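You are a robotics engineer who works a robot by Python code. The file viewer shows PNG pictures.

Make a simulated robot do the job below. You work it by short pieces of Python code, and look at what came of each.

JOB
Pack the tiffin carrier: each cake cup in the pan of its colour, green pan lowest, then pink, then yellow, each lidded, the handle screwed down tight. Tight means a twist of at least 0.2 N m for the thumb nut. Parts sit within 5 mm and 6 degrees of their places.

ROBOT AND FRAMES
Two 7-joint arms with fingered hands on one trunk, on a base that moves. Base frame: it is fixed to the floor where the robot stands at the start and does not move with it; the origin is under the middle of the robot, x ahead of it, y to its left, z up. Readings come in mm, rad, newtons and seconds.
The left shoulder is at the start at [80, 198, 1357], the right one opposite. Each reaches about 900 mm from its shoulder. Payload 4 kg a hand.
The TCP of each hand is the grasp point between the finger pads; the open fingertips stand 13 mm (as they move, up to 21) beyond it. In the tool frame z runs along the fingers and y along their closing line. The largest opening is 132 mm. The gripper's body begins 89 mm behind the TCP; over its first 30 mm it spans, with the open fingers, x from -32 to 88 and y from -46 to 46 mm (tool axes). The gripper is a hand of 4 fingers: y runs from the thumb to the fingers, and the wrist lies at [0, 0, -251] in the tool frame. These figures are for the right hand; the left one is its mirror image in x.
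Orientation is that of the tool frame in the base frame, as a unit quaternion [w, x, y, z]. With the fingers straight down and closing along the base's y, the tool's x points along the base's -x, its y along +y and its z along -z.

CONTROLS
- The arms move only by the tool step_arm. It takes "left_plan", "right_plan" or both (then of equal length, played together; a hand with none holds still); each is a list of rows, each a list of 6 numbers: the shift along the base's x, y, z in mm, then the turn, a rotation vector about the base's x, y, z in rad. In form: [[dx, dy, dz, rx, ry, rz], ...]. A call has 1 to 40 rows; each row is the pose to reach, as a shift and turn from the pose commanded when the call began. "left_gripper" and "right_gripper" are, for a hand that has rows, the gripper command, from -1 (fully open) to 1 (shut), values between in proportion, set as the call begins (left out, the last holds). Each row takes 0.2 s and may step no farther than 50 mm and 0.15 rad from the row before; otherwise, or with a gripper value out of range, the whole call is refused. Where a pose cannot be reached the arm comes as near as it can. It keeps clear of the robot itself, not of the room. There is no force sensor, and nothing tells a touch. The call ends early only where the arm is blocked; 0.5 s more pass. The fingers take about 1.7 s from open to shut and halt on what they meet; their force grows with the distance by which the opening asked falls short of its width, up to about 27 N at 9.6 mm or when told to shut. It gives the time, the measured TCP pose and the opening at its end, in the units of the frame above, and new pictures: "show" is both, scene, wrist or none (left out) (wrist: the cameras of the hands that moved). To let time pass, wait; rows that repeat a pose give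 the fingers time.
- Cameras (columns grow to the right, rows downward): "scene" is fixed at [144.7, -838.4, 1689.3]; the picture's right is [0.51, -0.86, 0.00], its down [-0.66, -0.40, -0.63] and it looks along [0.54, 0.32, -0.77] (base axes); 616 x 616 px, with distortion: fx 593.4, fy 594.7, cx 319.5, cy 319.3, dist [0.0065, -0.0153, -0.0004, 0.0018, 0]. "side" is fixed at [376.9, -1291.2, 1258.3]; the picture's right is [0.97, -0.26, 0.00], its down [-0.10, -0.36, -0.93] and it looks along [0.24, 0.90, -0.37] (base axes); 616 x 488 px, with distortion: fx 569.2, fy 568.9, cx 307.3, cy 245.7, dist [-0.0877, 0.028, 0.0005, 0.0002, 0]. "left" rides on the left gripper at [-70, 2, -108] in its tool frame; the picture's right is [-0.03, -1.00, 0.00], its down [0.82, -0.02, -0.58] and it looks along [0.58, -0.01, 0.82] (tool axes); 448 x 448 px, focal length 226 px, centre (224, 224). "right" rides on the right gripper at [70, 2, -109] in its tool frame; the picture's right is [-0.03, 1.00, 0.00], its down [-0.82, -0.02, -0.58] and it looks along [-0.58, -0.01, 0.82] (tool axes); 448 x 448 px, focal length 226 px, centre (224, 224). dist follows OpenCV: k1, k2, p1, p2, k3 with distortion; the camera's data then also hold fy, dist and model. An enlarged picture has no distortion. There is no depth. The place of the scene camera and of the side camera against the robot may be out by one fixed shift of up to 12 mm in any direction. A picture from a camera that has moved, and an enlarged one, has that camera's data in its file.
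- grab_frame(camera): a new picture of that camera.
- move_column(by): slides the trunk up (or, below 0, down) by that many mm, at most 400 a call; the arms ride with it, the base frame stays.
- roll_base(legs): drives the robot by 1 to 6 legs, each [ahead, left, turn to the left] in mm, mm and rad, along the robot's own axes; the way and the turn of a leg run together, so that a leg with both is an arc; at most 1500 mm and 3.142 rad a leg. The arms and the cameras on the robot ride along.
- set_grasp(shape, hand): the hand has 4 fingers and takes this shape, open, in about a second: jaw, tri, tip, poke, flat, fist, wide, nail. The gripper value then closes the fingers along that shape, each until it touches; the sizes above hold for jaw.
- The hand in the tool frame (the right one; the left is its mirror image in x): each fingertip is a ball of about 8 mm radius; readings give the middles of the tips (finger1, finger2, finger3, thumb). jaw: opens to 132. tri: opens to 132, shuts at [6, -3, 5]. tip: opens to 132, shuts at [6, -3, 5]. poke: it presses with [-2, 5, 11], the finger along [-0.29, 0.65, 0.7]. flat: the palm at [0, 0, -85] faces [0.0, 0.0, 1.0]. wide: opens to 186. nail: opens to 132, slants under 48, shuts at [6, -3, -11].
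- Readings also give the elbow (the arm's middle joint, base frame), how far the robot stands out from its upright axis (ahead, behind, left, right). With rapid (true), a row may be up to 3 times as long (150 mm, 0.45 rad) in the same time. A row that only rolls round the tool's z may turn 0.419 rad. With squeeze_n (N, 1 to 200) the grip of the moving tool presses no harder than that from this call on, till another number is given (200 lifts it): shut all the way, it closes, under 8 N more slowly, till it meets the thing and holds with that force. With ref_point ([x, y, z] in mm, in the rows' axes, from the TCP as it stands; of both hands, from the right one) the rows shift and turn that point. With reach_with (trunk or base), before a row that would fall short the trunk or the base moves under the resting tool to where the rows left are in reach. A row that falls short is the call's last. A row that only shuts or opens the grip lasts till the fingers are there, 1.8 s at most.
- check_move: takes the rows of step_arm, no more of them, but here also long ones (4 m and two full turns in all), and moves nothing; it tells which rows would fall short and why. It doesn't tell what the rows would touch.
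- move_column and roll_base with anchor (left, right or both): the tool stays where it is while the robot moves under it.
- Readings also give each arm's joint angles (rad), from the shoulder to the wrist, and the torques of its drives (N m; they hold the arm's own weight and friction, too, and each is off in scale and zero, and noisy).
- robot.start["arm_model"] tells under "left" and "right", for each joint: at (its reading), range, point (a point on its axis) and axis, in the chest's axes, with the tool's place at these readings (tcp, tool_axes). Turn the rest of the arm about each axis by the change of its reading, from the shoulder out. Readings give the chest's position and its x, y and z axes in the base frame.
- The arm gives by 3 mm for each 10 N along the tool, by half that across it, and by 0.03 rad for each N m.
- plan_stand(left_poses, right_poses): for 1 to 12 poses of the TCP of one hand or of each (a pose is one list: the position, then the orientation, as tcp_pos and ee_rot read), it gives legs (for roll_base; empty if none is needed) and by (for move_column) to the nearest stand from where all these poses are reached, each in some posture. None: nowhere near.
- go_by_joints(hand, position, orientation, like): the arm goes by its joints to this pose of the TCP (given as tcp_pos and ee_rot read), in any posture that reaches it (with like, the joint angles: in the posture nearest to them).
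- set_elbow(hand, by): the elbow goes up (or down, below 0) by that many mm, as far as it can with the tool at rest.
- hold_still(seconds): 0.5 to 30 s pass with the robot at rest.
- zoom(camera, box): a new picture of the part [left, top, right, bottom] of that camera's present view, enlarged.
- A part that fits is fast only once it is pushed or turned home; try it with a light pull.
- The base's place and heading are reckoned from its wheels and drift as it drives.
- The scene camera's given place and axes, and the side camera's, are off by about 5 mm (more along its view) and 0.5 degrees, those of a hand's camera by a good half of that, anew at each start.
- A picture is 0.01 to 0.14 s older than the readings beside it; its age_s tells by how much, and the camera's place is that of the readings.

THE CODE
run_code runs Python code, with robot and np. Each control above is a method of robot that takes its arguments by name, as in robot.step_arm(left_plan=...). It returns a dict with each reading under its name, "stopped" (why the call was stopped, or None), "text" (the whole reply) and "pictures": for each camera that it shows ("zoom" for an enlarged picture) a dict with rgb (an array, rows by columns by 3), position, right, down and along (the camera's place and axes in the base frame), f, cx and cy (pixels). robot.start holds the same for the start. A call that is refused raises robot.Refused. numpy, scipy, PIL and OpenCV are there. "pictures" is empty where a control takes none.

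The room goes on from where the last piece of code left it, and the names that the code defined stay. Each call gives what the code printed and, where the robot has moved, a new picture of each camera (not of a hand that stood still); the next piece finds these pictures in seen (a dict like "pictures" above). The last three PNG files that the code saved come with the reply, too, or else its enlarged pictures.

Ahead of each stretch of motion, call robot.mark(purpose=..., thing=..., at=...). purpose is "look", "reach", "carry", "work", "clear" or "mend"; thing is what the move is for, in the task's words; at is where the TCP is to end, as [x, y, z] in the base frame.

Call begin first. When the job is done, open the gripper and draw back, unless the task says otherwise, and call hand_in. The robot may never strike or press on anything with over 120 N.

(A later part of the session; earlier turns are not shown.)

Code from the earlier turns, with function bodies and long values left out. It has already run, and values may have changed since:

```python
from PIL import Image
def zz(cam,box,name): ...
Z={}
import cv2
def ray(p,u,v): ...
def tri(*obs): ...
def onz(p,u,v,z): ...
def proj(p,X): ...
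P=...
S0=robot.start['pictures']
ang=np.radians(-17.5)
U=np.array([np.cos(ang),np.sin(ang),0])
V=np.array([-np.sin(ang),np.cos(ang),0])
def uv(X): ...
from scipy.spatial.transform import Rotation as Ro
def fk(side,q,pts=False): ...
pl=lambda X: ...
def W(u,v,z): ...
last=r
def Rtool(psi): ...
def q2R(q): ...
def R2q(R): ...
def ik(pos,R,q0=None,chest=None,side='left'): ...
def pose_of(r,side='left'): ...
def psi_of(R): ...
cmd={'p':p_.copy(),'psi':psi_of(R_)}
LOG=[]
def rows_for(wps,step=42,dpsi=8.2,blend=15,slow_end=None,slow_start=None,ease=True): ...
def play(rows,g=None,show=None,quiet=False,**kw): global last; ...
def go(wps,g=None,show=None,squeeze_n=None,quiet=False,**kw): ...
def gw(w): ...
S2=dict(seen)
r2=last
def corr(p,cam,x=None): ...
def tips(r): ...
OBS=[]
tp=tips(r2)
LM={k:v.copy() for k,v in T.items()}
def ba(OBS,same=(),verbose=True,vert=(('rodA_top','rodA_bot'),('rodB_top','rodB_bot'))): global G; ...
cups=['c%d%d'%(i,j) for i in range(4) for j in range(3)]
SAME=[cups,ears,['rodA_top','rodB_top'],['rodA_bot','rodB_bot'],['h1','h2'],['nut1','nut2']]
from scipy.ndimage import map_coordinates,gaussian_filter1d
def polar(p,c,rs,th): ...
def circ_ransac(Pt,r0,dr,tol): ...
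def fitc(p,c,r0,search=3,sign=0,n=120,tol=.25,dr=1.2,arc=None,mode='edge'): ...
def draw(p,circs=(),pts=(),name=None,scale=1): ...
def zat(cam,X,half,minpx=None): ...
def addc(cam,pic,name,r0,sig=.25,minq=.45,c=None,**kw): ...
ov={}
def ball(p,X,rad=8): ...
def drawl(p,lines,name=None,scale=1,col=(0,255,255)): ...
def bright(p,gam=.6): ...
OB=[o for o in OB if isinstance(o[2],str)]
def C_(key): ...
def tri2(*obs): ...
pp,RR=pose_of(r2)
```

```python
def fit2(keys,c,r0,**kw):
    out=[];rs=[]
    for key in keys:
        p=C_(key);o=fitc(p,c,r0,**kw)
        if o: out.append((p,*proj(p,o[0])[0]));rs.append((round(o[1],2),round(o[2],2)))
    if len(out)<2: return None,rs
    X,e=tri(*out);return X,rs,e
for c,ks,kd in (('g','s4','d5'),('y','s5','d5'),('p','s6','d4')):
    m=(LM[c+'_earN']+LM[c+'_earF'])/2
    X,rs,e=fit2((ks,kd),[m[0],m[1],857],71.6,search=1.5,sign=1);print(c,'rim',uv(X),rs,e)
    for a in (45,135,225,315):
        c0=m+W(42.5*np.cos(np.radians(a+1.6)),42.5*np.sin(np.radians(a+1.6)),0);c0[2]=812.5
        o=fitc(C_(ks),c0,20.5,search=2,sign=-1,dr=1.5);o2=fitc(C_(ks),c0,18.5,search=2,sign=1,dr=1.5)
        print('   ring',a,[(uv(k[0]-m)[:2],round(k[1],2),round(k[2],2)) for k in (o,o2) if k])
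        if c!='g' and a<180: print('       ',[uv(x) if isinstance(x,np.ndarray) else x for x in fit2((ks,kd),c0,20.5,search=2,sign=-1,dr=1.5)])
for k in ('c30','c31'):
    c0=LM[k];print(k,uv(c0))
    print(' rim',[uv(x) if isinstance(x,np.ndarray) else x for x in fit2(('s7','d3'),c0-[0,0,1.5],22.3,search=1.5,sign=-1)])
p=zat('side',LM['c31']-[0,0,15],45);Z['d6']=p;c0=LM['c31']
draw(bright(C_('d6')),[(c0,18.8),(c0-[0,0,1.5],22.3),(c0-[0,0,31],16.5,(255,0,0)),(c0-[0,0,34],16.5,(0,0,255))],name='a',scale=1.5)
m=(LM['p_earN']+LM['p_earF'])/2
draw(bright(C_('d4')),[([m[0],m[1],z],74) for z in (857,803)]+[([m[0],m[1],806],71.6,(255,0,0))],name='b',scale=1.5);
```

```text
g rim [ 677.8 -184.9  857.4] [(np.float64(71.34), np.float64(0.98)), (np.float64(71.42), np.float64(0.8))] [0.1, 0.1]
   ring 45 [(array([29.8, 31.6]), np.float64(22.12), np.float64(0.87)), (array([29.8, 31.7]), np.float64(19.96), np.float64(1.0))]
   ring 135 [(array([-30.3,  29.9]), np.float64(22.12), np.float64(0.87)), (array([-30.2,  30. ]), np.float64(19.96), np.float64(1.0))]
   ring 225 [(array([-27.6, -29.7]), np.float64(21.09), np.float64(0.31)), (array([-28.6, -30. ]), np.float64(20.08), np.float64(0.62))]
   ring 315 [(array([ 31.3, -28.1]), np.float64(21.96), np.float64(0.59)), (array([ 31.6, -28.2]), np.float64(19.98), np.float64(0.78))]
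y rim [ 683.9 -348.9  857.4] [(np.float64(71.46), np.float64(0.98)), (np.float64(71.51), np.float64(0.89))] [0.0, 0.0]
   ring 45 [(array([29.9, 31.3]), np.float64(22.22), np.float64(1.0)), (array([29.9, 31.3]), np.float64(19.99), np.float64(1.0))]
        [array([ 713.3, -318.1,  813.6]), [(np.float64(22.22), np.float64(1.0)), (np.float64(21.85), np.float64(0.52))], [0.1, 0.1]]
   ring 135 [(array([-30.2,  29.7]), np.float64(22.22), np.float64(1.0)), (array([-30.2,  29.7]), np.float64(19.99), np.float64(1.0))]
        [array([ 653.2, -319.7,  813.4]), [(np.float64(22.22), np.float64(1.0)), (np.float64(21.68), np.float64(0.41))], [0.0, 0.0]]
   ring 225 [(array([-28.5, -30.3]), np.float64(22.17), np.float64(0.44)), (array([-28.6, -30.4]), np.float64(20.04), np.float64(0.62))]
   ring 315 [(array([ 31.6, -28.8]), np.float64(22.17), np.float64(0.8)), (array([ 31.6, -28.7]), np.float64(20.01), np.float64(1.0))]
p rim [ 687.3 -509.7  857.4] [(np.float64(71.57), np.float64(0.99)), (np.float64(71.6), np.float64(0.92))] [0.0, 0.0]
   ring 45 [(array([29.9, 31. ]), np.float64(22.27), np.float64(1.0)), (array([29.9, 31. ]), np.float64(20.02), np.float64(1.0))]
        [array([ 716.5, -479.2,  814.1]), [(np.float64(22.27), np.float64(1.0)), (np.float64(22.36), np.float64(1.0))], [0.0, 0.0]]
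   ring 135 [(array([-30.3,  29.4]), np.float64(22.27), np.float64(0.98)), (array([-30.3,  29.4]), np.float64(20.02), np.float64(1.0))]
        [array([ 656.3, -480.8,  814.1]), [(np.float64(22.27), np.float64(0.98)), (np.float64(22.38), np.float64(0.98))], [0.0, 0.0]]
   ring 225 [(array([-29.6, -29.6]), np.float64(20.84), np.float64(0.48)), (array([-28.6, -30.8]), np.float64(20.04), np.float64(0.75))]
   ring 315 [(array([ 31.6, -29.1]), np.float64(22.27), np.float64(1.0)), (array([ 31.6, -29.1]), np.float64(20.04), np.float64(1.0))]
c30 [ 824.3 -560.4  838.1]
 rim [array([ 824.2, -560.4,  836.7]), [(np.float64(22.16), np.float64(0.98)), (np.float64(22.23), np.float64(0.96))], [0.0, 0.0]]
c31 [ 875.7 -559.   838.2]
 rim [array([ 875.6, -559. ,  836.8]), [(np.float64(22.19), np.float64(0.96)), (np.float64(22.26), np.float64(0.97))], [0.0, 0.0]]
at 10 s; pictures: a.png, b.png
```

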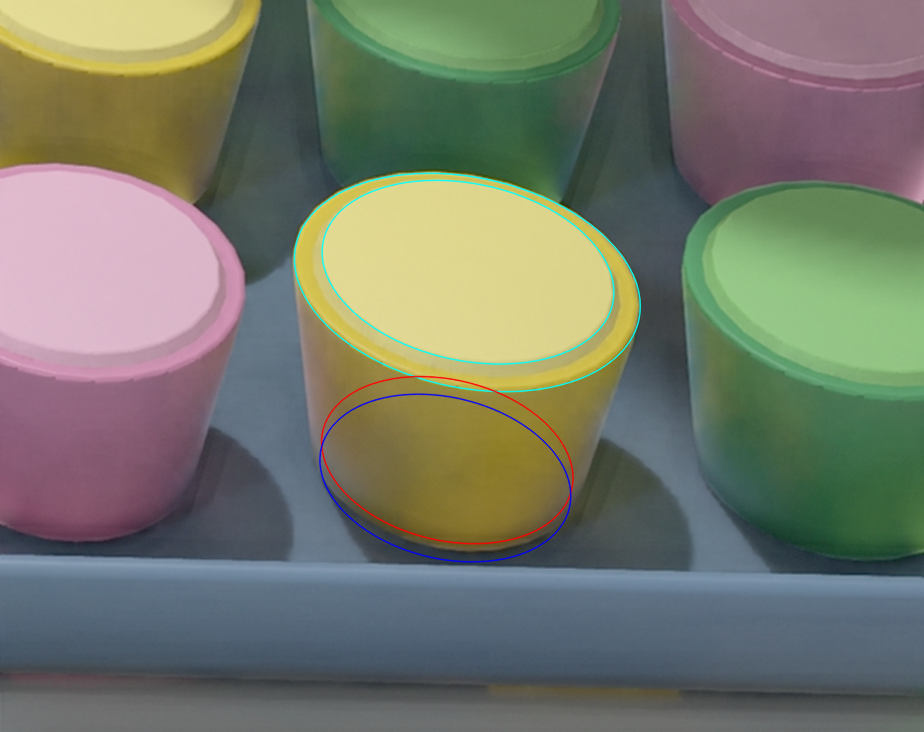

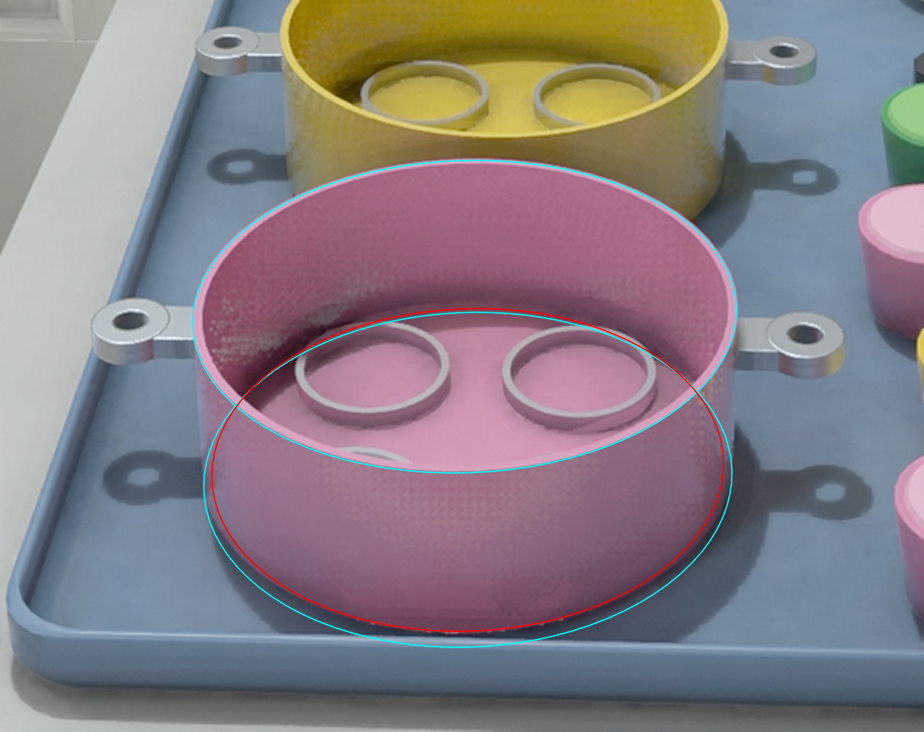

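```python
for nm,a,b in [('grip far top',('s2',268,148),('d3',417,95)),('grip near axis',('s2',430,286),('d3',471,201)),('post far foot',('s2',217,225),('d3',398,191)),('post near foot',('s2',425,386),('d3',464,322)),('bend near',('s2',451,303),('d3',478,215)),
   ('bar corner near-wall',('s2',559,461),('d3',531,410)),('bar corner near-in',('s2',522,493),('d3',473,409)),('bar corner far-wall',('s2',133,130),('d3',394,134))]:
    X,e=tri2(a,b);print(nm,uv(X),e)
for k in ('h1','h2','knob','nut1','nut2','rodA_top','rodB_top','rodA_bot','rodB_bot'): print(k,uv(LM[k]))
k0=LM['knob']
for nm,r0,dz,sg in (('lid outer',74,1,0),('lid inner top',64.5,1,0),('knob top',8,0,1)):
    o=fit2(('s3','d2'),k0+[0,0,dz],r0,search=3,sign=sg,dr=2.5);print(nm,[uv(x) if isinstance(x,np.ndarray) else x for x in o])
Z['d7']=zat('side',W(884,-250,825),60);Image.fromarray(bright(Z['d7'])['rgb']).save('a.png')
Z['l3']=zz('left',[100,30,175,105],'b')
Z['l4']=zz('left',[300,0,448,200],'c')
```

```text
grip far top [ 966.7 -428.7  881.3] [1.1, 1.1]
grip near axis [ 970.2 -507.   873.7] [0.1, 0.1]
post far foot [ 966.9 -417.1  819.6] [0.2, 0.2]
post near foot [ 970.5 -520.   820.4] [0.3, 0.3]
bend near [ 970.5 -516.7  873.2] [0.1, 0.1]
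bar corner near-wall [ 982.6 -573.7  819.7] [0.1, 0.1]
bar corner near-in [ 960.6 -573.3  819.1] [0.8, 0.8]
bar corner far-wall [ 977.8 -361.5  818.7] [0.5, 0.5]
h1 [ 965.5 -374.9  819.7]
h2 [ 971.3 -560.4  819.7]
knob [ 883.7 -184.2  845.2]
nut1 [ 905.5 -301.2  821.7]
nut2 [ 836.7 -303.3  821.7]
rodA_top [963.3 154.9 994.6]
rodB_top [967.2 -29.7 994.6]
rodA_bot [963.3 154.9 812.6]
rodB_bot [967.2 -29.7 812.6]
lid outer [array([ 884.3, -184. ,  845.9]), [(np.float64(74.85), np.float64(0.96)), (np.float64(74.83), np.float64(0.7))], [0.1, 0.1]]
lid inner top [array([ 884.3, -184. ,  846. ]), [(np.float64(64.96), np.float64(0.97)), (np.float64(64.97), np.float64(0.76))], [0.1, 0.1]]
knob top [array([ 884.4, -183.7,  844.9]), [(np.float64(8.09), np.float64(0.62)), (np.float64(8.56), np.float64(0.59))], [0.3, 0.3]]
at 10 s; pictures: a.png, b.png, c.png
```

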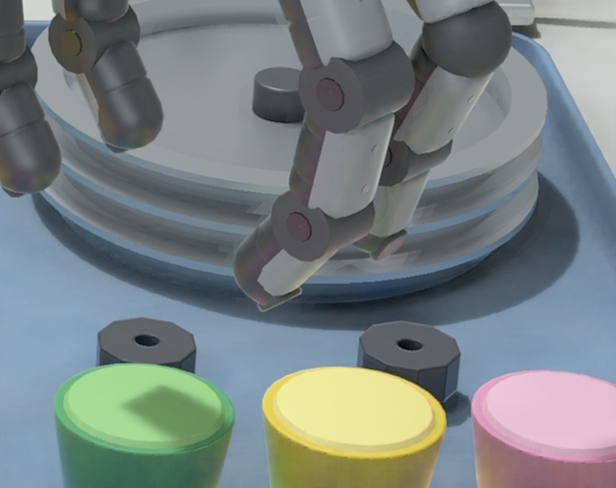

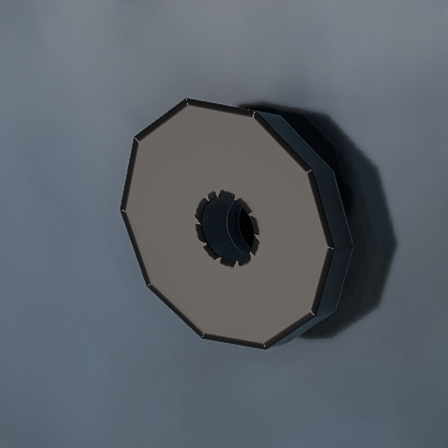

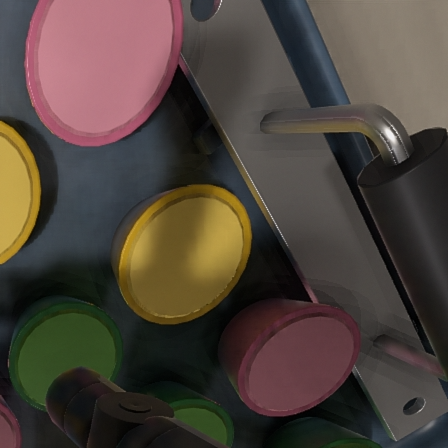

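```python
PC={c:uv((LM[c+'_earN']+LM[c+'_earF'])/2)[:2]+[0.1,0.05] for c in 'gyp'}
CUP={k:uv(LM[k])[:2] for k in cups}
COL=dict(zip(cups,'gyp'+'pgy'+'ygp'+'pyg'))
def finger(yt):
    a=np.radians(35+(36-yt)*0.9);tip=np.array([yt,5.]);dip=tip+22*np.array([np.sin(a),-np.cos(a)])
    pip=np.array([54-(36-yt)*.4,-46.]);mcp=np.array([35,-88.])
    pts=np.vstack([np.linspace(tip,dip,6),np.linspace(dip,pip,6)[1:],np.linspace(pip,mcp,5)[1:]])
    return pts,np.r_[np.linspace(8,8.8,6),np.linspace(9,9.8,5),[10.5]*4]
def hand_pts(pc,phi,t,ya,yb):
    """pc: middle between the pinching tips (u,v,z); phi: direction of the idle pair; t: lean that raises it"""
    ph,tt=np.radians(phi),np.radians(t);h=np.array([np.cos(ph),np.sin(ph),0]);up=np.array([0,0,1.])
    e=h*np.cos(tt)+up*np.sin(tt);z=h*np.sin(tt)-up*np.cos(tt);y=np.cross(z,e)
    P_=[];R_=[]
    for off,yt in ((0,ya),(35.4,yb)):
        f,rad=finger(yt)
        for s in (1,-1): P_.append(pc+off*e+np.outer(s*f[:,0],y)+np.outer(f[:,1]-5,z));R_.append(rad)
    return np.vstack(P_),np.concatenate(R_)
def d_cup(Q,c,zb):
    r_=np.linalg.norm(Q[:,:2]-c,axis=1);h=Q[:,2]-zb;rr=17+5.3*np.clip(h/30,0,1)
    return np.where(h>31.7,np.hypot(np.maximum(r_-21.5,0),h-31.7),np.minimum(r_-rr,np.hypot(np.maximum(r_-22.3,0),h-30)))
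def d_pan(Q,c):
    r_=np.linalg.norm(Q[:,:2]-c,axis=1);d=np.hypot(np.maximum(abs(r_-72.75)-1.25,0),np.maximum(Q[:,2]-857.4,0))
    for s in (1,-1):
        for rr in (80,93):
            e=c+s*rr*np.array([1,.028]);d=np.minimum(d,np.hypot(np.maximum(np.linalg.norm(Q[:,:2]-e,axis=1)-(11 if rr>90 else 7),0),np.maximum(Q[:,2]-848.4,0)))
    return d
def d_seg(Q,a,b):
    a=np.array(a,float);b=np.array(b,float);t=np.clip((Q-a)@(b-a)/((b-a)@(b-a)),0,1);return np.linalg.norm(Q-a-np.outer(t,b-a),axis=1)
def d_handle(Q):
    return np.minimum.reduce([d_seg(Q,(967.2,-428,873.7),(969.8,-507,873.7))-9,d_seg(Q,(966.9,-416.5,819),(966.9,-416.5,873))-3.5,d_seg(Q,(970.2,-519.5,819),(970.2,-519.5,873))-3.5,d_seg(Q,(966.9,-416.5,873),(970.2,-519.5,873))-3.5])
def ring(c,a): a=np.radians(a+1.6);return PC[c]+42.5*np.array([np.cos(a),np.sin(a)])
def place_clear(c,a,t,dl,h,dg=0):
    ph=a+1.6;e=np.array([np.cos(np.radians(ph)),np.sin(np.radians(ph))]);out=[]
    for ya,yb in ((30,28.5),(32.5,32.5)):
        w=[]
        for dz in (0,5,10,15,20,25):
            Q,R_=hand_pts(np.r_[ring(c,a)+dl*e,837+h+dz],ph,t,ya,yb);n=len(Q)//2
            own=d_pan(Q,PC[c])-R_
            w.append([own[:n].min(),own[n:].min(),min((d_pan(Q,PC[o])-R_).min() for o in 'gyp' if o!=c),min((d_cup(Q,ring(c,b),809)-R_).min() for b in (a+90,a-90,a+180))])
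        out.append(np.min(w,0))
    return np.min(out,0)
for t in (15,20,24,28):
    for dl in (2,4,5):
        print(t,dl,[place_clear('y',225,t,dl,h) for h in (1,4)],place_clear('y',315,t,dl,2))
```

```text
15 2 [array([ 1.7,  1.7, -1.9, 13.2]), array([ 1.7,  1.7, -0.1, 14.2])] [ 1.7  1.7 -0.9 13.5]
15 4 [array([ 0.3,  3.6, -2.8, 15. ]), array([ 0.3,  3.6, -1. , 16.1])] [ 0.3  3.6 -1.7 15.4]
15 5 [array([-0.3,  4.5, -3.2, 16. ]), array([-0.3,  4.5, -1.4, 17.1])] [-0.3  4.5 -2.  16.3]
20 2 [array([ 2.6,  0.6,  0.4, 12.2]), array([ 2.6,  0.7,  1.8, 13.5])] [ 2.6  0.6  1.4 12.6]
20 4 [array([ 1.3,  2.5, -0.4, 14.1]), array([ 1.3,  2.5,  1. , 15.2])] [ 1.3  2.5  0.6 14.5]
20 5 [array([ 0.6,  3.4, -0.8, 15. ]), array([ 0.6,  3.5,  0.6, 16.2])] [ 0.6  3.4  0.2 15.4]
24 2 [array([ 3.3, -0.5,  2. , 11.3]), array([ 3.3, -0.3,  3.6, 12.7])] [ 3.3 -0.4  3.  11.8]
24 4 [array([ 2. ,  1.3,  1.2, 13.1]), array([ 2. ,  1.5,  2.8, 14.5])] [ 2.   1.4  2.2 13.6]
24 5 [array([ 1.4,  2.2,  0.7, 14. ]), array([ 1.4,  2.4,  2.4, 15.4])] [ 1.4  2.3  1.8 14.5]
28 2 [array([ 4. , -1.6,  3.7, 10.4]), array([ 4. , -1.1,  5.2, 12. ])] [ 4.  -1.5  4.7 10.9]
28 4 [array([ 2.7,  0.3,  2.9, 12.2]), array([ 2.7,  0.8,  4.4, 13.7])] [ 2.7  0.4  3.9 12.6]
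28 5 [array([ 2.1,  1.2,  2.5, 13. ]), array([ 2.1,  1.7,  3.9, 14.5])] [ 2.1  1.3  3.5 13.5]
at 10 s; pictures: none, as the robot has not moved
```

```python
TL=23.;DG=3.;DC=1.5
def Rt(psi,tau=0.):
    a=np.radians(psi)+ang;t=np.radians(tau);h=np.array([np.cos(a),np.sin(a),0]);up=np.array([0,0,1.])
    x=-(h*np.cos(t)+up*np.sin(t));z=h*np.sin(t)-up*np.cos(t);return np.stack([x,np.cross(z,x),z],1)
def e2(phi): return np.array([np.cos(np.radians(phi)),np.sin(np.radians(phi))])
def pinch_tcp(pc_uvz,psi,tau,xo=17.8): return W(*pc_uvz)-Rt(psi,tau)@np.array([xo,0,4.6])
def pick_clear(k,phi,left,t=TL):
    w=[]
    for ya,yb in ((34,34),(30,28.5)):
        for dz in (0,6,12,20,30,45):
            Q,R_=hand_pts(np.r_[CUP[k]+DG*e2(phi),834.5+dz],phi,t,ya,yb)
            d=[d_handle(Q),d_pan(Q,PC['p']),d_pan(Q,PC['y'])]+[d_cup(Q,CUP[o],806.5) for o in left if o!=k]
            w.append((np.min(d,0)-R_).min())
    return min(w)
phis=[-43.4,46.6,136.6,226.6]
for k in cups:
    row=[]
    for ph in phis:
        q,e=ik(pinch_tcp(np.r_[CUP[k],835],ph,TL),Rt(ph,TL),q0=np.array([.5,0,1,.9,2.2,2.3,-1.4+np.radians(ph-45)]))
        row.append('%5.1f e%4.1f q7 %5.2f q6 %4.2f'%(pick_clear(k,ph,cups),e,q[6],q[5]))
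    print(k,COL[k],' | '.join(row))
for c in 'gyp':
    row=[]
    for ph in phis:
        for z in (840,895):
            q,e=ik(pinch_tcp(np.r_[ring(c,ph-1.6),z],ph,TL),Rt(ph,TL),q0=np.array([.5,-.5,1,1.2,2.2,2.3,-1.6+np.radians(ph-45)]))
            row.append('e%4.1f q7 %5.2f q6 %4.2f'%(e,q[6],q[5]))
    print(c,' | '.join(row))
```

```text
c00 g   2.1 e 0.0 q7 -2.59 q6 1.88 |   0.4 e 0.0 q7 -1.03 q6 2.19 |  -2.1 e 0.0 q7  0.15 q6 2.63 |  -0.4 e 0.0 q7  1.70 q6 2.54
c01 y   2.1 e 0.0 q7 -2.62 q6 1.85 |   2.1 e 0.0 q7 -1.03 q6 2.11 |   2.1 e 0.0 q7  0.18 q6 2.54 |   2.1 e 0.0 q7  1.72 q6 2.45
c02 p   2.1 e 0.0 q7 -2.64 q6 1.79 |  -2.4 e 0.0 q7 -1.00 q6 2.01 |   2.1 e 0.0 q7  0.29 q6 2.36 |   2.1 e 0.0 q7  1.77 q6 2.31
c10 p   2.1 e 0.0 q7 -2.40 q6 1.84 |   2.1 e 0.0 q7 -0.92 q6 2.24 |   2.1 e 0.0 q7  0.28 q6 2.64 |   2.1 e 0.0 q7  1.91 q6 2.45
c11 g   2.1 e 0.0 q7 -2.45 q6 1.81 |   2.1 e 0.0 q7 -0.91 q6 2.14 |   2.1 e 0.0 q7  0.32 q6 2.52 |   2.1 e 0.0 q7  1.91 q6 2.37
c12 y -13.9 e 0.0 q7 -2.48 q6 1.75 | -13.7 e 0.0 q7 -0.89 q6 2.03 |   2.1 e 0.0 q7  0.50 q6 2.23 | -16.9 e 0.0 q7  1.93 q6 2.23
c20 y   2.1 e 0.0 q7 -2.26 q6 1.79 |   2.1 e 0.0 q7 -0.80 q6 2.20 |  -6.2 e 0.0 q7  0.45 q6 2.54 |  -8.0 e 0.0 q7  2.10 q6 2.31
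c21 g   2.1 e 0.0 q7 -2.31 q6 1.74 |   2.1 e 0.0 q7 -0.78 q6 2.08 |   2.1 e 0.1 q7  0.66 q6 2.18 |   2.1 e 0.0 q7  2.09 q6 2.20
c22 p -14.4 e 0.0 q7 -2.34 q6 1.66 |  -7.7 e 0.0 q7 -0.73 q6 1.94 | -15.6 e24.7 q7  0.69 q6 2.04 | -10.9 e 0.0 q7  2.11 q6 2.00
c30 p   2.1 e 0.0 q7 -2.11 q6 1.74 |   2.1 e 0.0 q7 -0.66 q6 2.17 |   2.1 e 0.0 q7  0.72 q6 2.31 |   2.4 e 0.0 q7  2.28 q6 2.17
c31 y   2.1 e 0.0 q7 -2.16 q6 1.68 |   2.1 e 0.0 q7 -0.62 q6 2.03 |   2.1 e18.8 q7  0.81 q6 2.08 |   2.1 e 0.0 q7  2.26 q6 2.05
c32 g  -0.6 e 0.0 q7 -2.19 q6 1.60 |   2.1 e 0.0 q7 -0.54 q6 1.83 |  -3.7 e41.9 q7  0.82 q6 1.97 |   2.1 e 9.9 q7  2.25 q6 1.96
g e 0.0 q7 -3.17 q6 2.02 | e 0.0 q7 -3.26 q6 2.27 | e 0.0 q7 -1.39 q6 1.95 | e 0.0 q7 -1.56 q6 2.17 | e 0.0 q7 -0.28 q6 2.60 | e11.6 q7 -0.57 q6 2.86 | e 0.0 q7  1.12 q6 2.70 | e16.7 q7  1.01 q6 2.86
y e 0.0 q7 -2.39 q6 1.86 | e 0.0 q7 -2.51 q6 2.12 | e 0.0 q7 -1.04 q6 2.33 | e 0.0 q7 -1.22 q6 2.51 | e 0.0 q7  0.13 q6 2.80 | e32.0 q7  0.05 q6 2.86 | e 0.0 q7  1.85 q6 2.63 | e 0.0 q7  1.71 q6 2.82
p e 0.0 q7 -2.01 q6 1.87 | e 0.0 q7 -2.14 q6 2.09 | e 0.0 q7 -0.87 q6 2.50 | e 0.0 q7 -1.04 q6 2.66 | e 0.0 q7  0.42 q6 2.86 | e 6.7 q7  0.42 q6 2.86 | e 0.0 q7  2.43 q6 2.35 | e 0.0 q7  2.29 q6 2.62
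at 10 s; pictures: none, as the robot has not moved
```

```python
def trunk_ok(poses,zs=range(1200,1401,20)):
    out=[]
    for zc in zs:
        C=np.array(last['chest position']);C[2]=zc;good=True
        for pos,psi,tau in poses:
            q,e=ik(pos,Rt(psi,tau),q0=np.array([.5,-.2,1,1,2.2,2.3,-1.4+np.radians(psi-45)]),chest=C)
            if e>.3 or abs(q[6])>2.95 or q[5]>2.84: good=False;break
        if good: out.append(zc)
    return (out[0],out[-1]) if out else None
order=[('c00',45),('c20',45),('c30',45),('c10',135),('c01',135),('c11',135),('c21',225),('c12',225),('c22',225),('c02',315),('c31',315),('c32',315)]
left=list(cups)
for k,a in order:
    ph=a+1.6;cand=[(pick_clear(k,f,left),f) for f in ph+np.arange(-90,91,7.5)]
    good=[(round(abs(f-ph)),round(f,1),round(c_,1)) for c_,f in cand if c_>1.9];good.sort()
    f=good[0][1] if good else max(cand)[1]
    B=a<300;o=(lambda f:(f,TL,17.8)) if B else (lambda f:(f-180,-TL,-17.8))
    pk=[(pinch_tcp(np.r_[CUP[k],z],*o(f)),*o(f)[:2]) for z in (834,890)]
    pl_=[(pinch_tcp(np.r_[ring(COL[k],a),z],*o(ph)),*o(ph)[:2]) for z in (840,892)]
    print(k,COL[k],a,good[:3],max(cand),'trunk pick',trunk_ok(pk),'place',trunk_ok(pl_));left.remove(k)
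```

```text
c00 g 45 [(8, np.float64(39.1), np.float64(2.1)), (15, np.float64(31.6), np.float64(2.1)), (22, np.float64(24.1), np.float64(2.1))] (np.float64(2.1318819485202773), np.float64(39.1)) trunk pick (1200, 1400) place (1200, 1400)
c20 y 45 [(0, np.float64(46.6), np.float64(2.1)), (8, np.float64(39.1), np.float64(2.1)), (15, np.float64(31.6), np.float64(2.1))] (np.float64(2.1318819485202773), np.float64(46.6)) trunk pick (1200, 1400) place (1220, 1400)
c30 p 45 [(0, np.float64(46.6), np.float64(2.1)), (8, np.float64(39.1), np.float64(2.1)), (15, np.float64(31.6), np.float64(2.1))] (np.float64(7.000874267820464), np.float64(1.6000000000000014)) trunk pick (1200, 1400) place (1220, 1400)
c10 p 135 [(0, np.float64(136.6), np.float64(6.5)), (8, np.float64(129.1), np.float64(2.0)), (8, np.float64(144.1), np.float64(11.3))] (np.float64(20.590983541973173), np.float64(166.6)) trunk pick (1260, 1400) place (1360, 1400)
c01 y 135 [(0, np.float64(136.6), np.float64(6.5)), (8, np.float64(129.1), np.float64(2.0)), (8, np.float64(144.1), np.float64(4.8))] (np.float64(6.4740383104288295), np.float64(136.6)) trunk pick (1240, 1400) place (1360, 1400)
c11 g 135 [(0, np.float64(136.6), np.float64(6.6)), (8, np.float64(129.1), np.float64(2.0)), (8, np.float64(144.1), np.float64(11.3))] (np.float64(12.858455967140774), np.float64(151.6)) trunk pick (1240, 1380) place (1320, 1400)
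c21 g 225 [(0, np.float64(226.6), np.float64(2.1)), (8, np.float64(219.1), np.float64(2.1)), (8, np.float64(234.1), np.float64(2.0))] (np.float64(6.585831076163171), np.float64(136.6)) trunk pick (1200, 1360) place (1320, 1400)
c12 y 225 [(75, np.float64(151.6), np.float64(2.6)), (82, np.float64(144.1), np.float64(2.9)), (90, np.float64(136.6), np.float64(2.1))] (np.float64(2.932894519070862), np.float64(144.1)) trunk pick (1200, 1280) place (1280, 1400)
c22 p 225 [(30, np.float64(196.6), np.float64(3.5))] (np.float64(3.4958553916758), np.float64(196.6)) trunk pick (1200, 1220) place (1240, 1400)
c02 p 315 [(0, np.float64(316.6), np.float64(17.7)), (8, np.float64(309.1), np.float64(22.9)), (8, np.float64(324.1), np.float64(12.7))] (np.float64(28.19808702316265), np.float64(301.6)) trunk pick (1200, 1380) place (1200, 1400)
c31 y 315 [(0, np.float64(316.6), np.float64(2.1)), (8, np.float64(324.1), np.float64(2.1)), (15, np.float64(331.6), np.float64(2.1))] (np.float64(6.765809460940252), np.float64(361.6)) trunk pick (1200, 1400) place (1200, 1400)
c32 g 315 [(38, np.float64(279.1), np.float64(3.3)), (45, np.float64(271.6), np.float64(9.7)), (52, np.float64(264.1), np.float64(15.3))] (np.float64(43.25790608895305), np.float64(226.60000000000002)) trunk pick (1200, 1280) place (1200, 1360)
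at 10 s; pictures: none, as the robot has not moved
```

```python
cmd['tau']=0.
cmd['p']=cmd['p']+0.6*(pose_of(last)[0]-cmd['p'])
def rows_for(wps,step=42,dang=8.2,blend=15,slow_end=None,slow_start=None,ease=True):
    """wps: list of (pos,psi,tau); a rounded, eased path from the commanded pose"""
    pts=[np.r_[cmd['p'],cmd['psi'],cmd['tau']]]+[np.r_[w[0],w[1],w[2] if len(w)>2 else 0.] for w in wps]
    dense=[pts[0]]
    for i in range(1,len(pts)):
        b=pts[i];bl=blend[i-1] if isinstance(blend,(list,tuple)) and i<len(pts)-1 else blend
        if i<len(pts)-1 and bl>0:
            a,c=pts[i-1],pts[i+1];la=np.linalg.norm((b-a)[:3]);lc=np.linalg.norm((c-b)[:3])
            fa=min(bl/max(la,1e-6),.49);fc=min(bl/max(lc,1e-6),.49)
            s_,e_=b+(a-b)*fa,b+(c-b)*fc
            dense+=list(np.linspace(dense[-1],s_,60)[1:])
            dense+=[(1-t)**2*s_+2*t*(1-t)*b+t*t*e_ for t in np.linspace(0,1,20)[1:]]
        else: dense+=list(np.linspace(dense[-1],b,60)[1:])
    D=np.array(dense);dd=np.diff(D,axis=0);ds=np.linalg.norm(dd[:,:3],axis=1)
    s=np.cumsum(ds)-ds/2;Ltot=ds.sum();v=np.full(len(ds),float(step))
    if ease: v=np.minimum(v,np.minimum(np.sqrt(64+2*12*s),np.sqrt(36+2*10*(Ltot-s))))
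    if slow_end: v=np.minimum(v,np.sqrt(slow_end[1]**2+2*10*np.maximum(Ltot-s-slow_end[0],0)))
    if slow_start: v=np.minimum(v,np.sqrt(slow_start[1]**2+2*10*np.maximum(s-slow_start[0],0)))
    dt=np.maximum(ds/v,np.hypot(dd[:,3],dd[:,4])/dang)+1e-9;t=np.r_[0,np.cumsum(dt)];n=max(1,int(np.ceil(t[-1]-1e-3)))
    Q=np.stack([np.interp(np.linspace(0,t[-1],n+1)[1:],t,D[:,k]) for k in range(5)],1)
    R0=Rt(cmd['psi'],cmd['tau'])
    rows=[[float(x) for x in (*(q[:3]-cmd['p']),*Ro.from_matrix(Rt(q[3],q[4])@R0.T).as_rotvec())] for q in Q]
    return rows,Q[-1]
def play(plan,g=None,show=None,quiet=False,**kw):
    global last
    rows,end=plan
    if g is not None: kw['left_gripper']=float(g)
    if show: kw['show']=show
    r=robot.step_arm(left_plan=rows,**kw);last=r
    cmd['p']=end[:3].copy();cmd['psi'],cmd['tau']=end[3],end[4]
    p,R=pose_of(r);LOG.append(r)
    odd=[l for l in r['text'].split('\n') if not l.split(':')[0] in r and 'pictures' not in l]
    if not quiet or r['stopped'] or odd:
        print('t',r['time_s'],'n',len(rows),'uvz',uv(p),'err',uv(p-cmd['p']),'rot',np.degrees(uv(Ro.from_matrix(R@Rt(cmd['psi'],cmd['tau']).T).as_rotvec())),'w',r['left_gripper_width'],'chest',r['chest position'][2],r['stopped'],odd)
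    if r['stopped'] or np.linalg.norm(p-cmd['p'])>6: raise RuntimeError(r['text'])
    return r
def go(wps,g=None,show=None,squeeze_n=None,quiet=False,check=True,**kw):
    ex={} if squeeze_n is None else {'squeeze_n':squeeze_n}
    plan=rows_for(wps,**kw)
    if check:
        t=robot.check_move(left_plan=plan[0])['text']
        if not t.startswith('every row is in reach'): raise RuntimeError('not moved: '+t)
    return play(plan,g,show,quiet,**ex)
def grip(g,squeeze_n=None,**kw):
    ex={} if squeeze_n is None else {'squeeze_n':squeeze_n}
    return play(([[0.]*6],np.r_[cmd['p'],cmd['psi'],cmd['tau']]),g,**kw,**ex)
def wp(uv2,z,phi,t=TL,pair='B'):
    psi,tau,xo=(phi,t,17.8) if pair=='B' else (phi-180,-t,-17.8)
    return (pinch_tcp(np.r_[uv2,z],psi,tau,xo),psi,tau)
ph=39.;w_=wp(CUP['c00']+DG*e2(ph),858,ph)
robot.mark(purpose='reach',thing='green cake cup',at=wp(CUP['c00']+DG*e2(ph),834.5,ph)[0].round().tolist())
r=go([w_],g=gw(52));r3=r;print(r['left_fingertips'])
Z['l5']=zz('left',[100,100,348,348],'a')
Z['s8']=zat('scene',W(*CUP['c00'],855),70);Z['d8']=zat('side',W(*CUP['c00'],855),70)
for key,n in (('l5','a'),('s8','b'),('d8','c')):
    p=C_(key);th=np.linspace(0,2*np.pi,60)
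    drawl(bright(p,.75),[ball(p,X) for X in tips(r)]+[LM[k]+18.8*np.c_[np.cos(th),np.sin(th),0*th] for k in cups[:6]],n,2 if key[0]=='l' else 1.4)
```

```text
t 12.1 n 4 uvz [ 844.1 -351.2  871.2] err [0.1 2.6 2. ] rot [-0.1  0.3  0. ] w 51.3 chest 1297.2 None []
[[-18.1, 32.7, 5.6], [17.5, 32.8, 4.4], [18.4, -32.5, 4.6], [-18.2, -33.2, 5.3]]
at 12 s; pictures: scene, left, side, a.png, b.png, c.png
```

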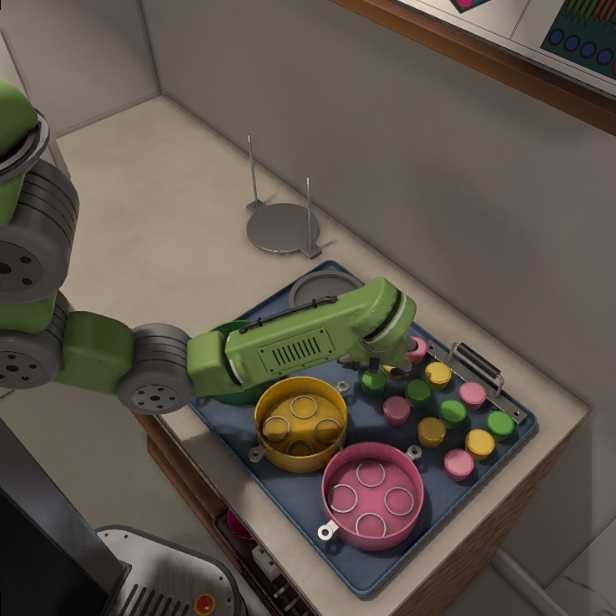

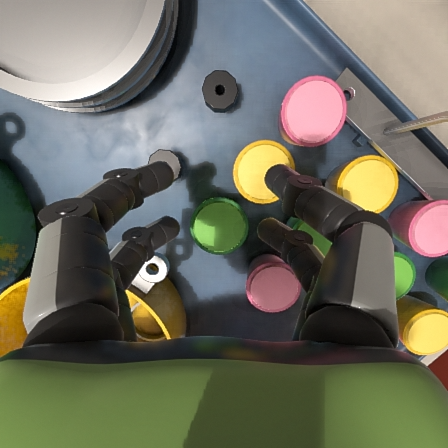

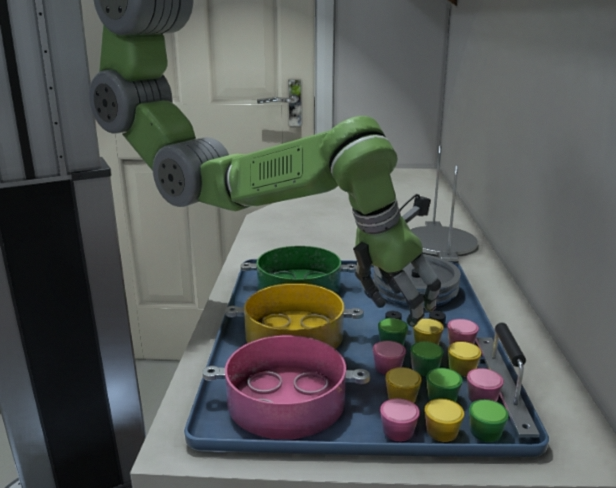

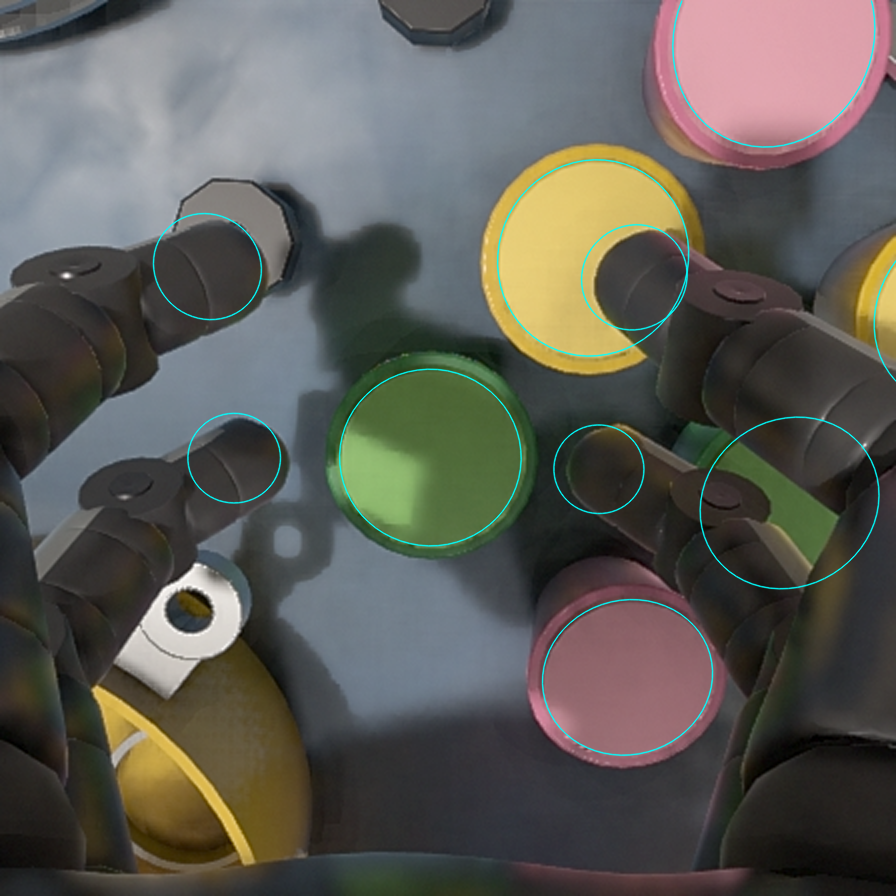

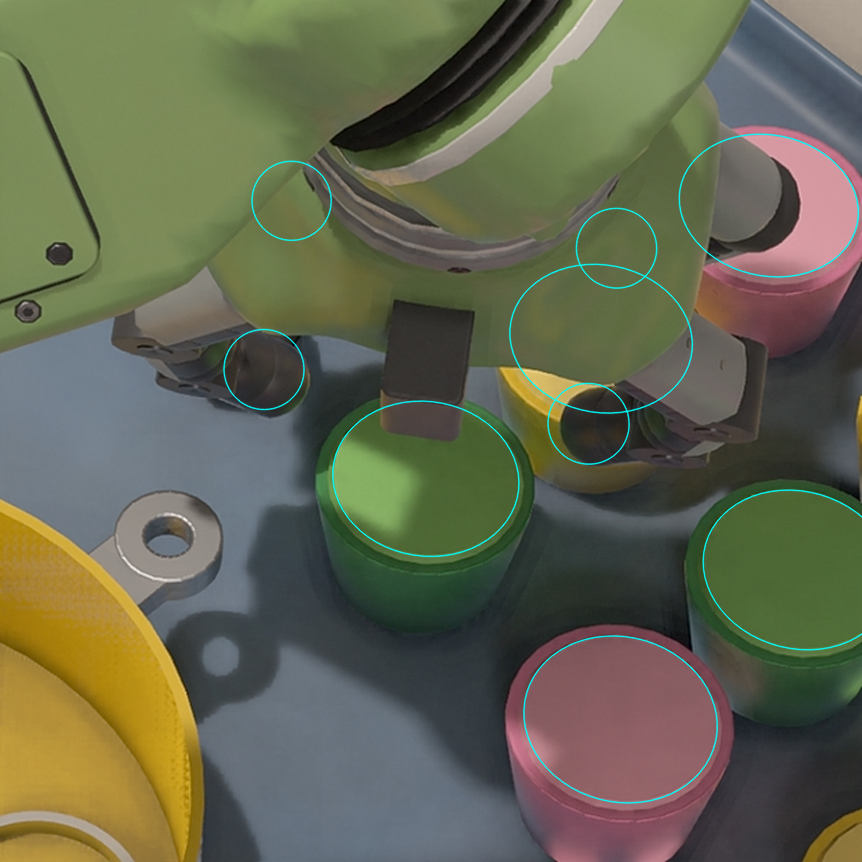

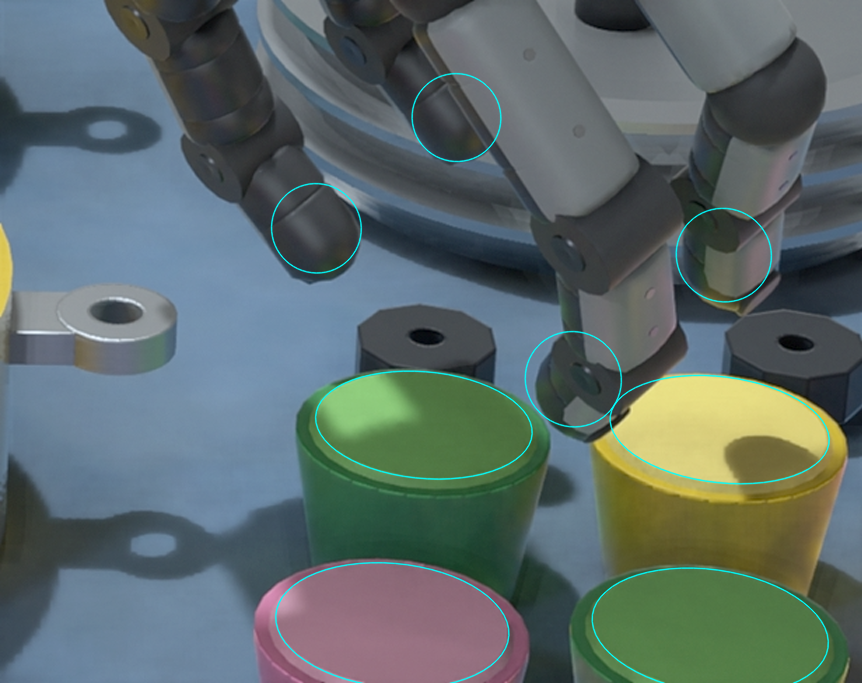

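```python
g=robot.grab_frame(camera='left');print(g.keys());print(g['text'])
pc=g['pictures']['left'];print({a:b for a,b in pc.items() if a!='rgb'})
# camera mount in the tool frame, from the start readings
def mount(r,p):
    t,R=pose_of(r);A=np.stack([p['right'],p['down'],p['along']],1);return R.T@(p['position']-t),R.T@A
m0=mount(robot.start,S0['left']);print(m0)
def pose_from_cam(p):
    A=np.stack([p['right'],p['down'],p['along']],1);R=A@m0[1].T;u_,_,vt=np.linalg.svd(R);R=u_@vt
    return p['position']-R@m0[0],R
print(uv(pose_from_cam(pc)[0]-cmd['p']),uv(pose_from_cam(S2['left'])[0]-pose_of(r2)[0]))
```

```text
dict_keys(['stopped', 'text', 'taken', 'pictures'])
taken
{'position': array([ 718.7, -579.9,  997.4]), 'right': array([ 0.4, -0.9,  0. ]), 'down': array([-0.9, -0.4,  0.2]), 'along': array([-0.2, -0.1, -1. ]), 'f': 225.6, 'cx': 224.0, 'cy': 224.0, 'age_s': 0.037}
(array([ -69.3,    1.9, -108.9]), array([[-0. ,  0.8,  0.6],
       [-1. , -0. , -0. ],
       [-0. , -0.6,  0.8]]))
[-0.1  2.   1. ] [-1.4  0.9 -0.5]
at 12 s; pictures: none, as the robot has not moved
```

```python
np.set_printoptions(precision=2)
print(mount(r2,S2['left'])[0],mount(r3,seen['left'])[0],mount(r3,Z['l5'])[0],mount(r2,Z['l1'])[0],mount(r3,pc)[0])
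print(seen['left']['position'],Z['l5']['position'],pc['position'])
p=C_('l5')
for k in ('c00','c01','c02','c10'):
    o=fitc(p,LM[k],18.8,search=2,sign=-1);print(k,uv(o[0]-LM[k]),o[1:])
r=robot.hold_still(seconds=0.5);last=r;print(uv(pose_of(r)[0]-cmd['p']),r['left_fingertips'],r['left_gripper_width'],r['time_s'])
pc=robot.grab_frame(camera='left')['pictures']['left'];print(mount(r,pc)[0],pc['position'])
```

```text
[ -68.66    3.58 -108.55] [ -68.26    1.51 -108.24] [ -68.26    1.51 -108.24] [ -68.66    3.58 -108.55] [ -68.26    1.51 -108.24]
[ 718.7 -579.9  997.4] [ 718.7 -579.9  997.4] [ 718.7 -579.9  997.4]
c00 [ 0.11 -0.7   0.  ] (np.float64(19.030200287375617), np.float64(0.7166666666666667))
c01 [-0.11 -0.44  0.  ] (np.float64(18.71859466446297), np.float64(0.8))
c02 [ 0.13 -0.49  0.  ] (np.float64(18.757601594341086), np.float64(0.5083333333333333))
c10 [-0.27 -0.58  0.  ] (np.float64(18.744976726876924), np.float64(0.725))
[-0.15  2.38  2.51] [[-18.1, 32.7, 5.6], [17.5, 32.8, 4.4], [18.4, -32.5, 4.6], [-18.2, -33.2, 5.3]] 51.3 12.6
[ -68.26    1.51 -108.24] [ 718.4 -580.   997.9]
at 13 s; pictures: scene, side
```

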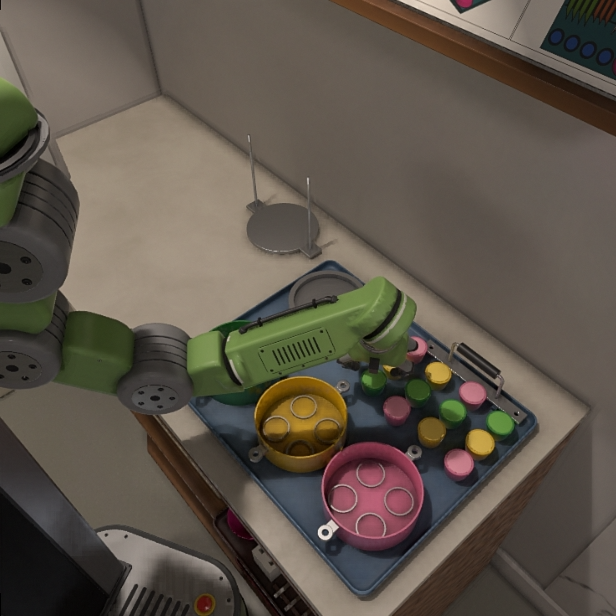

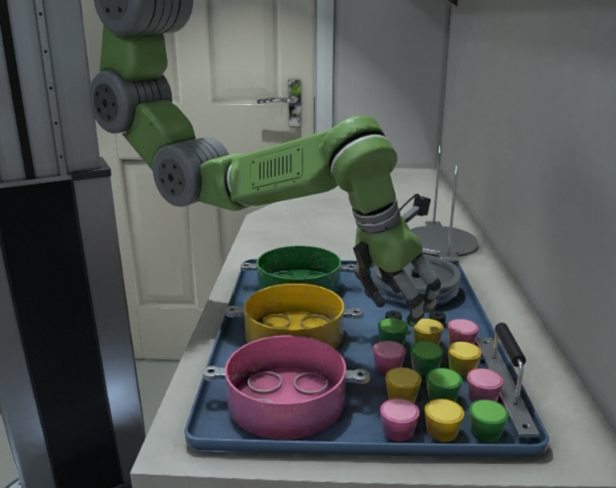

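```python
np.set_printoptions(precision=1)
MS=[mount(robot.start,S0['left']),mount(r2,S2['left']),mount(r3,Z['l5'])]
def upd_mount():
    global m0
    Rm=np.mean([m[1] for m in MS],0);u_,_,vt=np.linalg.svd(Rm);m0=(np.mean([m[0] for m in MS],0),u_@vt)
upd_mount();print(m0[0])
def tips_at(pic,half,z=4.8):
    t,R=pose_from_cam(pic);return t+np.array([[-17.8,half,z+.3],[17.8,half,z-.4],[17.8,-half,z-.4],[-17.8,-half,z+.3]])@R.T
TIPOBS=[]
for i,px in {0:(155,537),1:(186,717),2:(563,725),3:(598,547)}.items(): TIPOBS.append(['left',Z['l1'],(Z['l1'],36.1,i),px[0]/2,px[1]/2,.6])
for i,px in {0:(226,513),1:(222,677),2:(632,705),3:(630,538)}.items(): TIPOBS.append(['scene',Z['h1'],(Z['l1'],36.1,i),px[0]/1.5,px[1]/1.5,.7])
for i,px in {0:(330,477),1:(217,523),2:(484,644)}.items(): TIPOBS.append(['side',Z['h2'],(Z['l1'],36.1,i),px[0]/1.5,px[1]/1.5,.7])
for i,px in {0:(213,270),1:(243,460),2:(611,469),3:(646,281)}.items(): TIPOBS.append(['left',Z['l5'],(Z['l5'],33.5,i),px[0]/2,px[1]/2,.6])
for i,px in {1:(271,376),2:(598,425)}.items(): TIPOBS.append(['scene',Z['s8'],(Z['l5'],33.5,i),px[0]/1.4,px[1]/1.4,.7])
for i,px in {1:(316,235),2:(582,390)}.items(): TIPOBS.append(['side',Z['d8'],(Z['l5'],33.5,i),px[0]/1.4,px[1]/1.4,.7])
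OB=[o for o in OB if isinstance(o[2],str)]
for k in ('c00','c01','c02','c10'): addc('left',Z['l5'],k,18.8,sign=-1,search=2)
addc('left',Z['l5'],'y_earF',5,sign=1,search=2)
def refit(verbose=True):
    upd_mount()
    E=ba(OB+[[o[0],o[1],tips_at(o[2][0],o[2][1])[o[2][2]],*o[3:]] for o in TIPOBS],SAME,verbose)
    for c in 'gyp': PC[c]=uv((LM[c+'_earN']+LM[c+'_earF'])/2)[:2]+[0.1,0.05]
    for k in cups: CUP[k]=uv(LM[k])[:2]
    if verbose: print('pans',PC,'cup top',LM['c00'][2].round(2),'ear',LM['g_earN'][2].round(2),'c00',CUP['c00'])
refit()
def now():
    global nowpic
    nowpic=robot.grab_frame(camera='left')['pictures']['left']
    if last is not now.last: MS.append(mount(last,nowpic));now.last=last
    return pose_from_cam(nowpic)
now.last=last
def sync():
    """take the measured pose as the origin of the next shifts"""
    p,R=now();e=p-cmd['p'];cmd['p']=p.copy();return uv(e)
print(sync())
```

```text
[ -68.7    2.3 -108.6]
scene [ -9.4 -11.1  20.5] [0.15, -0.88, -0.79] rms 0.25
side [ 5.7 -5.7 23.1] [-0.07, -1.06, -0.29] rms 0.28
left [ 3.5  2.1 -4.1] [-0.06, 0.05, 0.13] rms 0.23
G [-2.  17.5 -3.4] 0.9933553882441772 median sd [0.6 0.7 0.4]
big []
pans {'g': array([ 678.1, -184.6]), 'y': array([ 683.8, -348. ]), 'p': array([ 687. , -508.3])} cup top 838.46 ear 848.53 c00 [ 829.8 -364.4]
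[0.1 1.7 2. ]
at 13 s; pictures: none, as the robot has not moved
```

```python
ZP=834.7
w_=wp(CUP['c00']+DG*e2(ph),ZP,ph)
r=go([w_],step=10);print(sync())
r=grip(gw(40.5));print(r['left_fingertips'],sync(),uv(cmd['p']-w_[0]))
Z['l6']=zz('left',[124,120,324,320],'a')
Z['d9']=zat('side',W(*CUP['c00'],845),60)
p=C_('d9');th=np.linspace(0,2*np.pi,60)
drawl(bright(p,.75),[ball(p,X) for X in tips(r)]+[LM[k]+18.8*np.c_[np.cos(th),np.sin(th),0*th] for k in cups[:6]],'b',1.4);
```

```text
t 13.6 n 3 uvz [ 841.7 -354.8  844.6] err [-1.8 -1.6 -1.3] rot [-0.   0.4  0.2] w 51.3 chest 1297.2 None []
[-1.4 -0.1 -0.9]
t 14.7 n 1 uvz [ 841.6 -354.9  844.9] err [-0.5 -1.5 -0.1] rot [0.1 0.3 0.2] w 39.4 chest 1297.2 None []
[[-17.7, 27.1, 4.6], [17.9, 29.0, 5.7], [18.0, -28.9, 6.0], [-18.0, -28.4, 6.3]] [-0.  -0.   0.3] [-1.4 -0.1 -0.6]
at 15 s; pictures: scene, left, side, a.png, b.png
```

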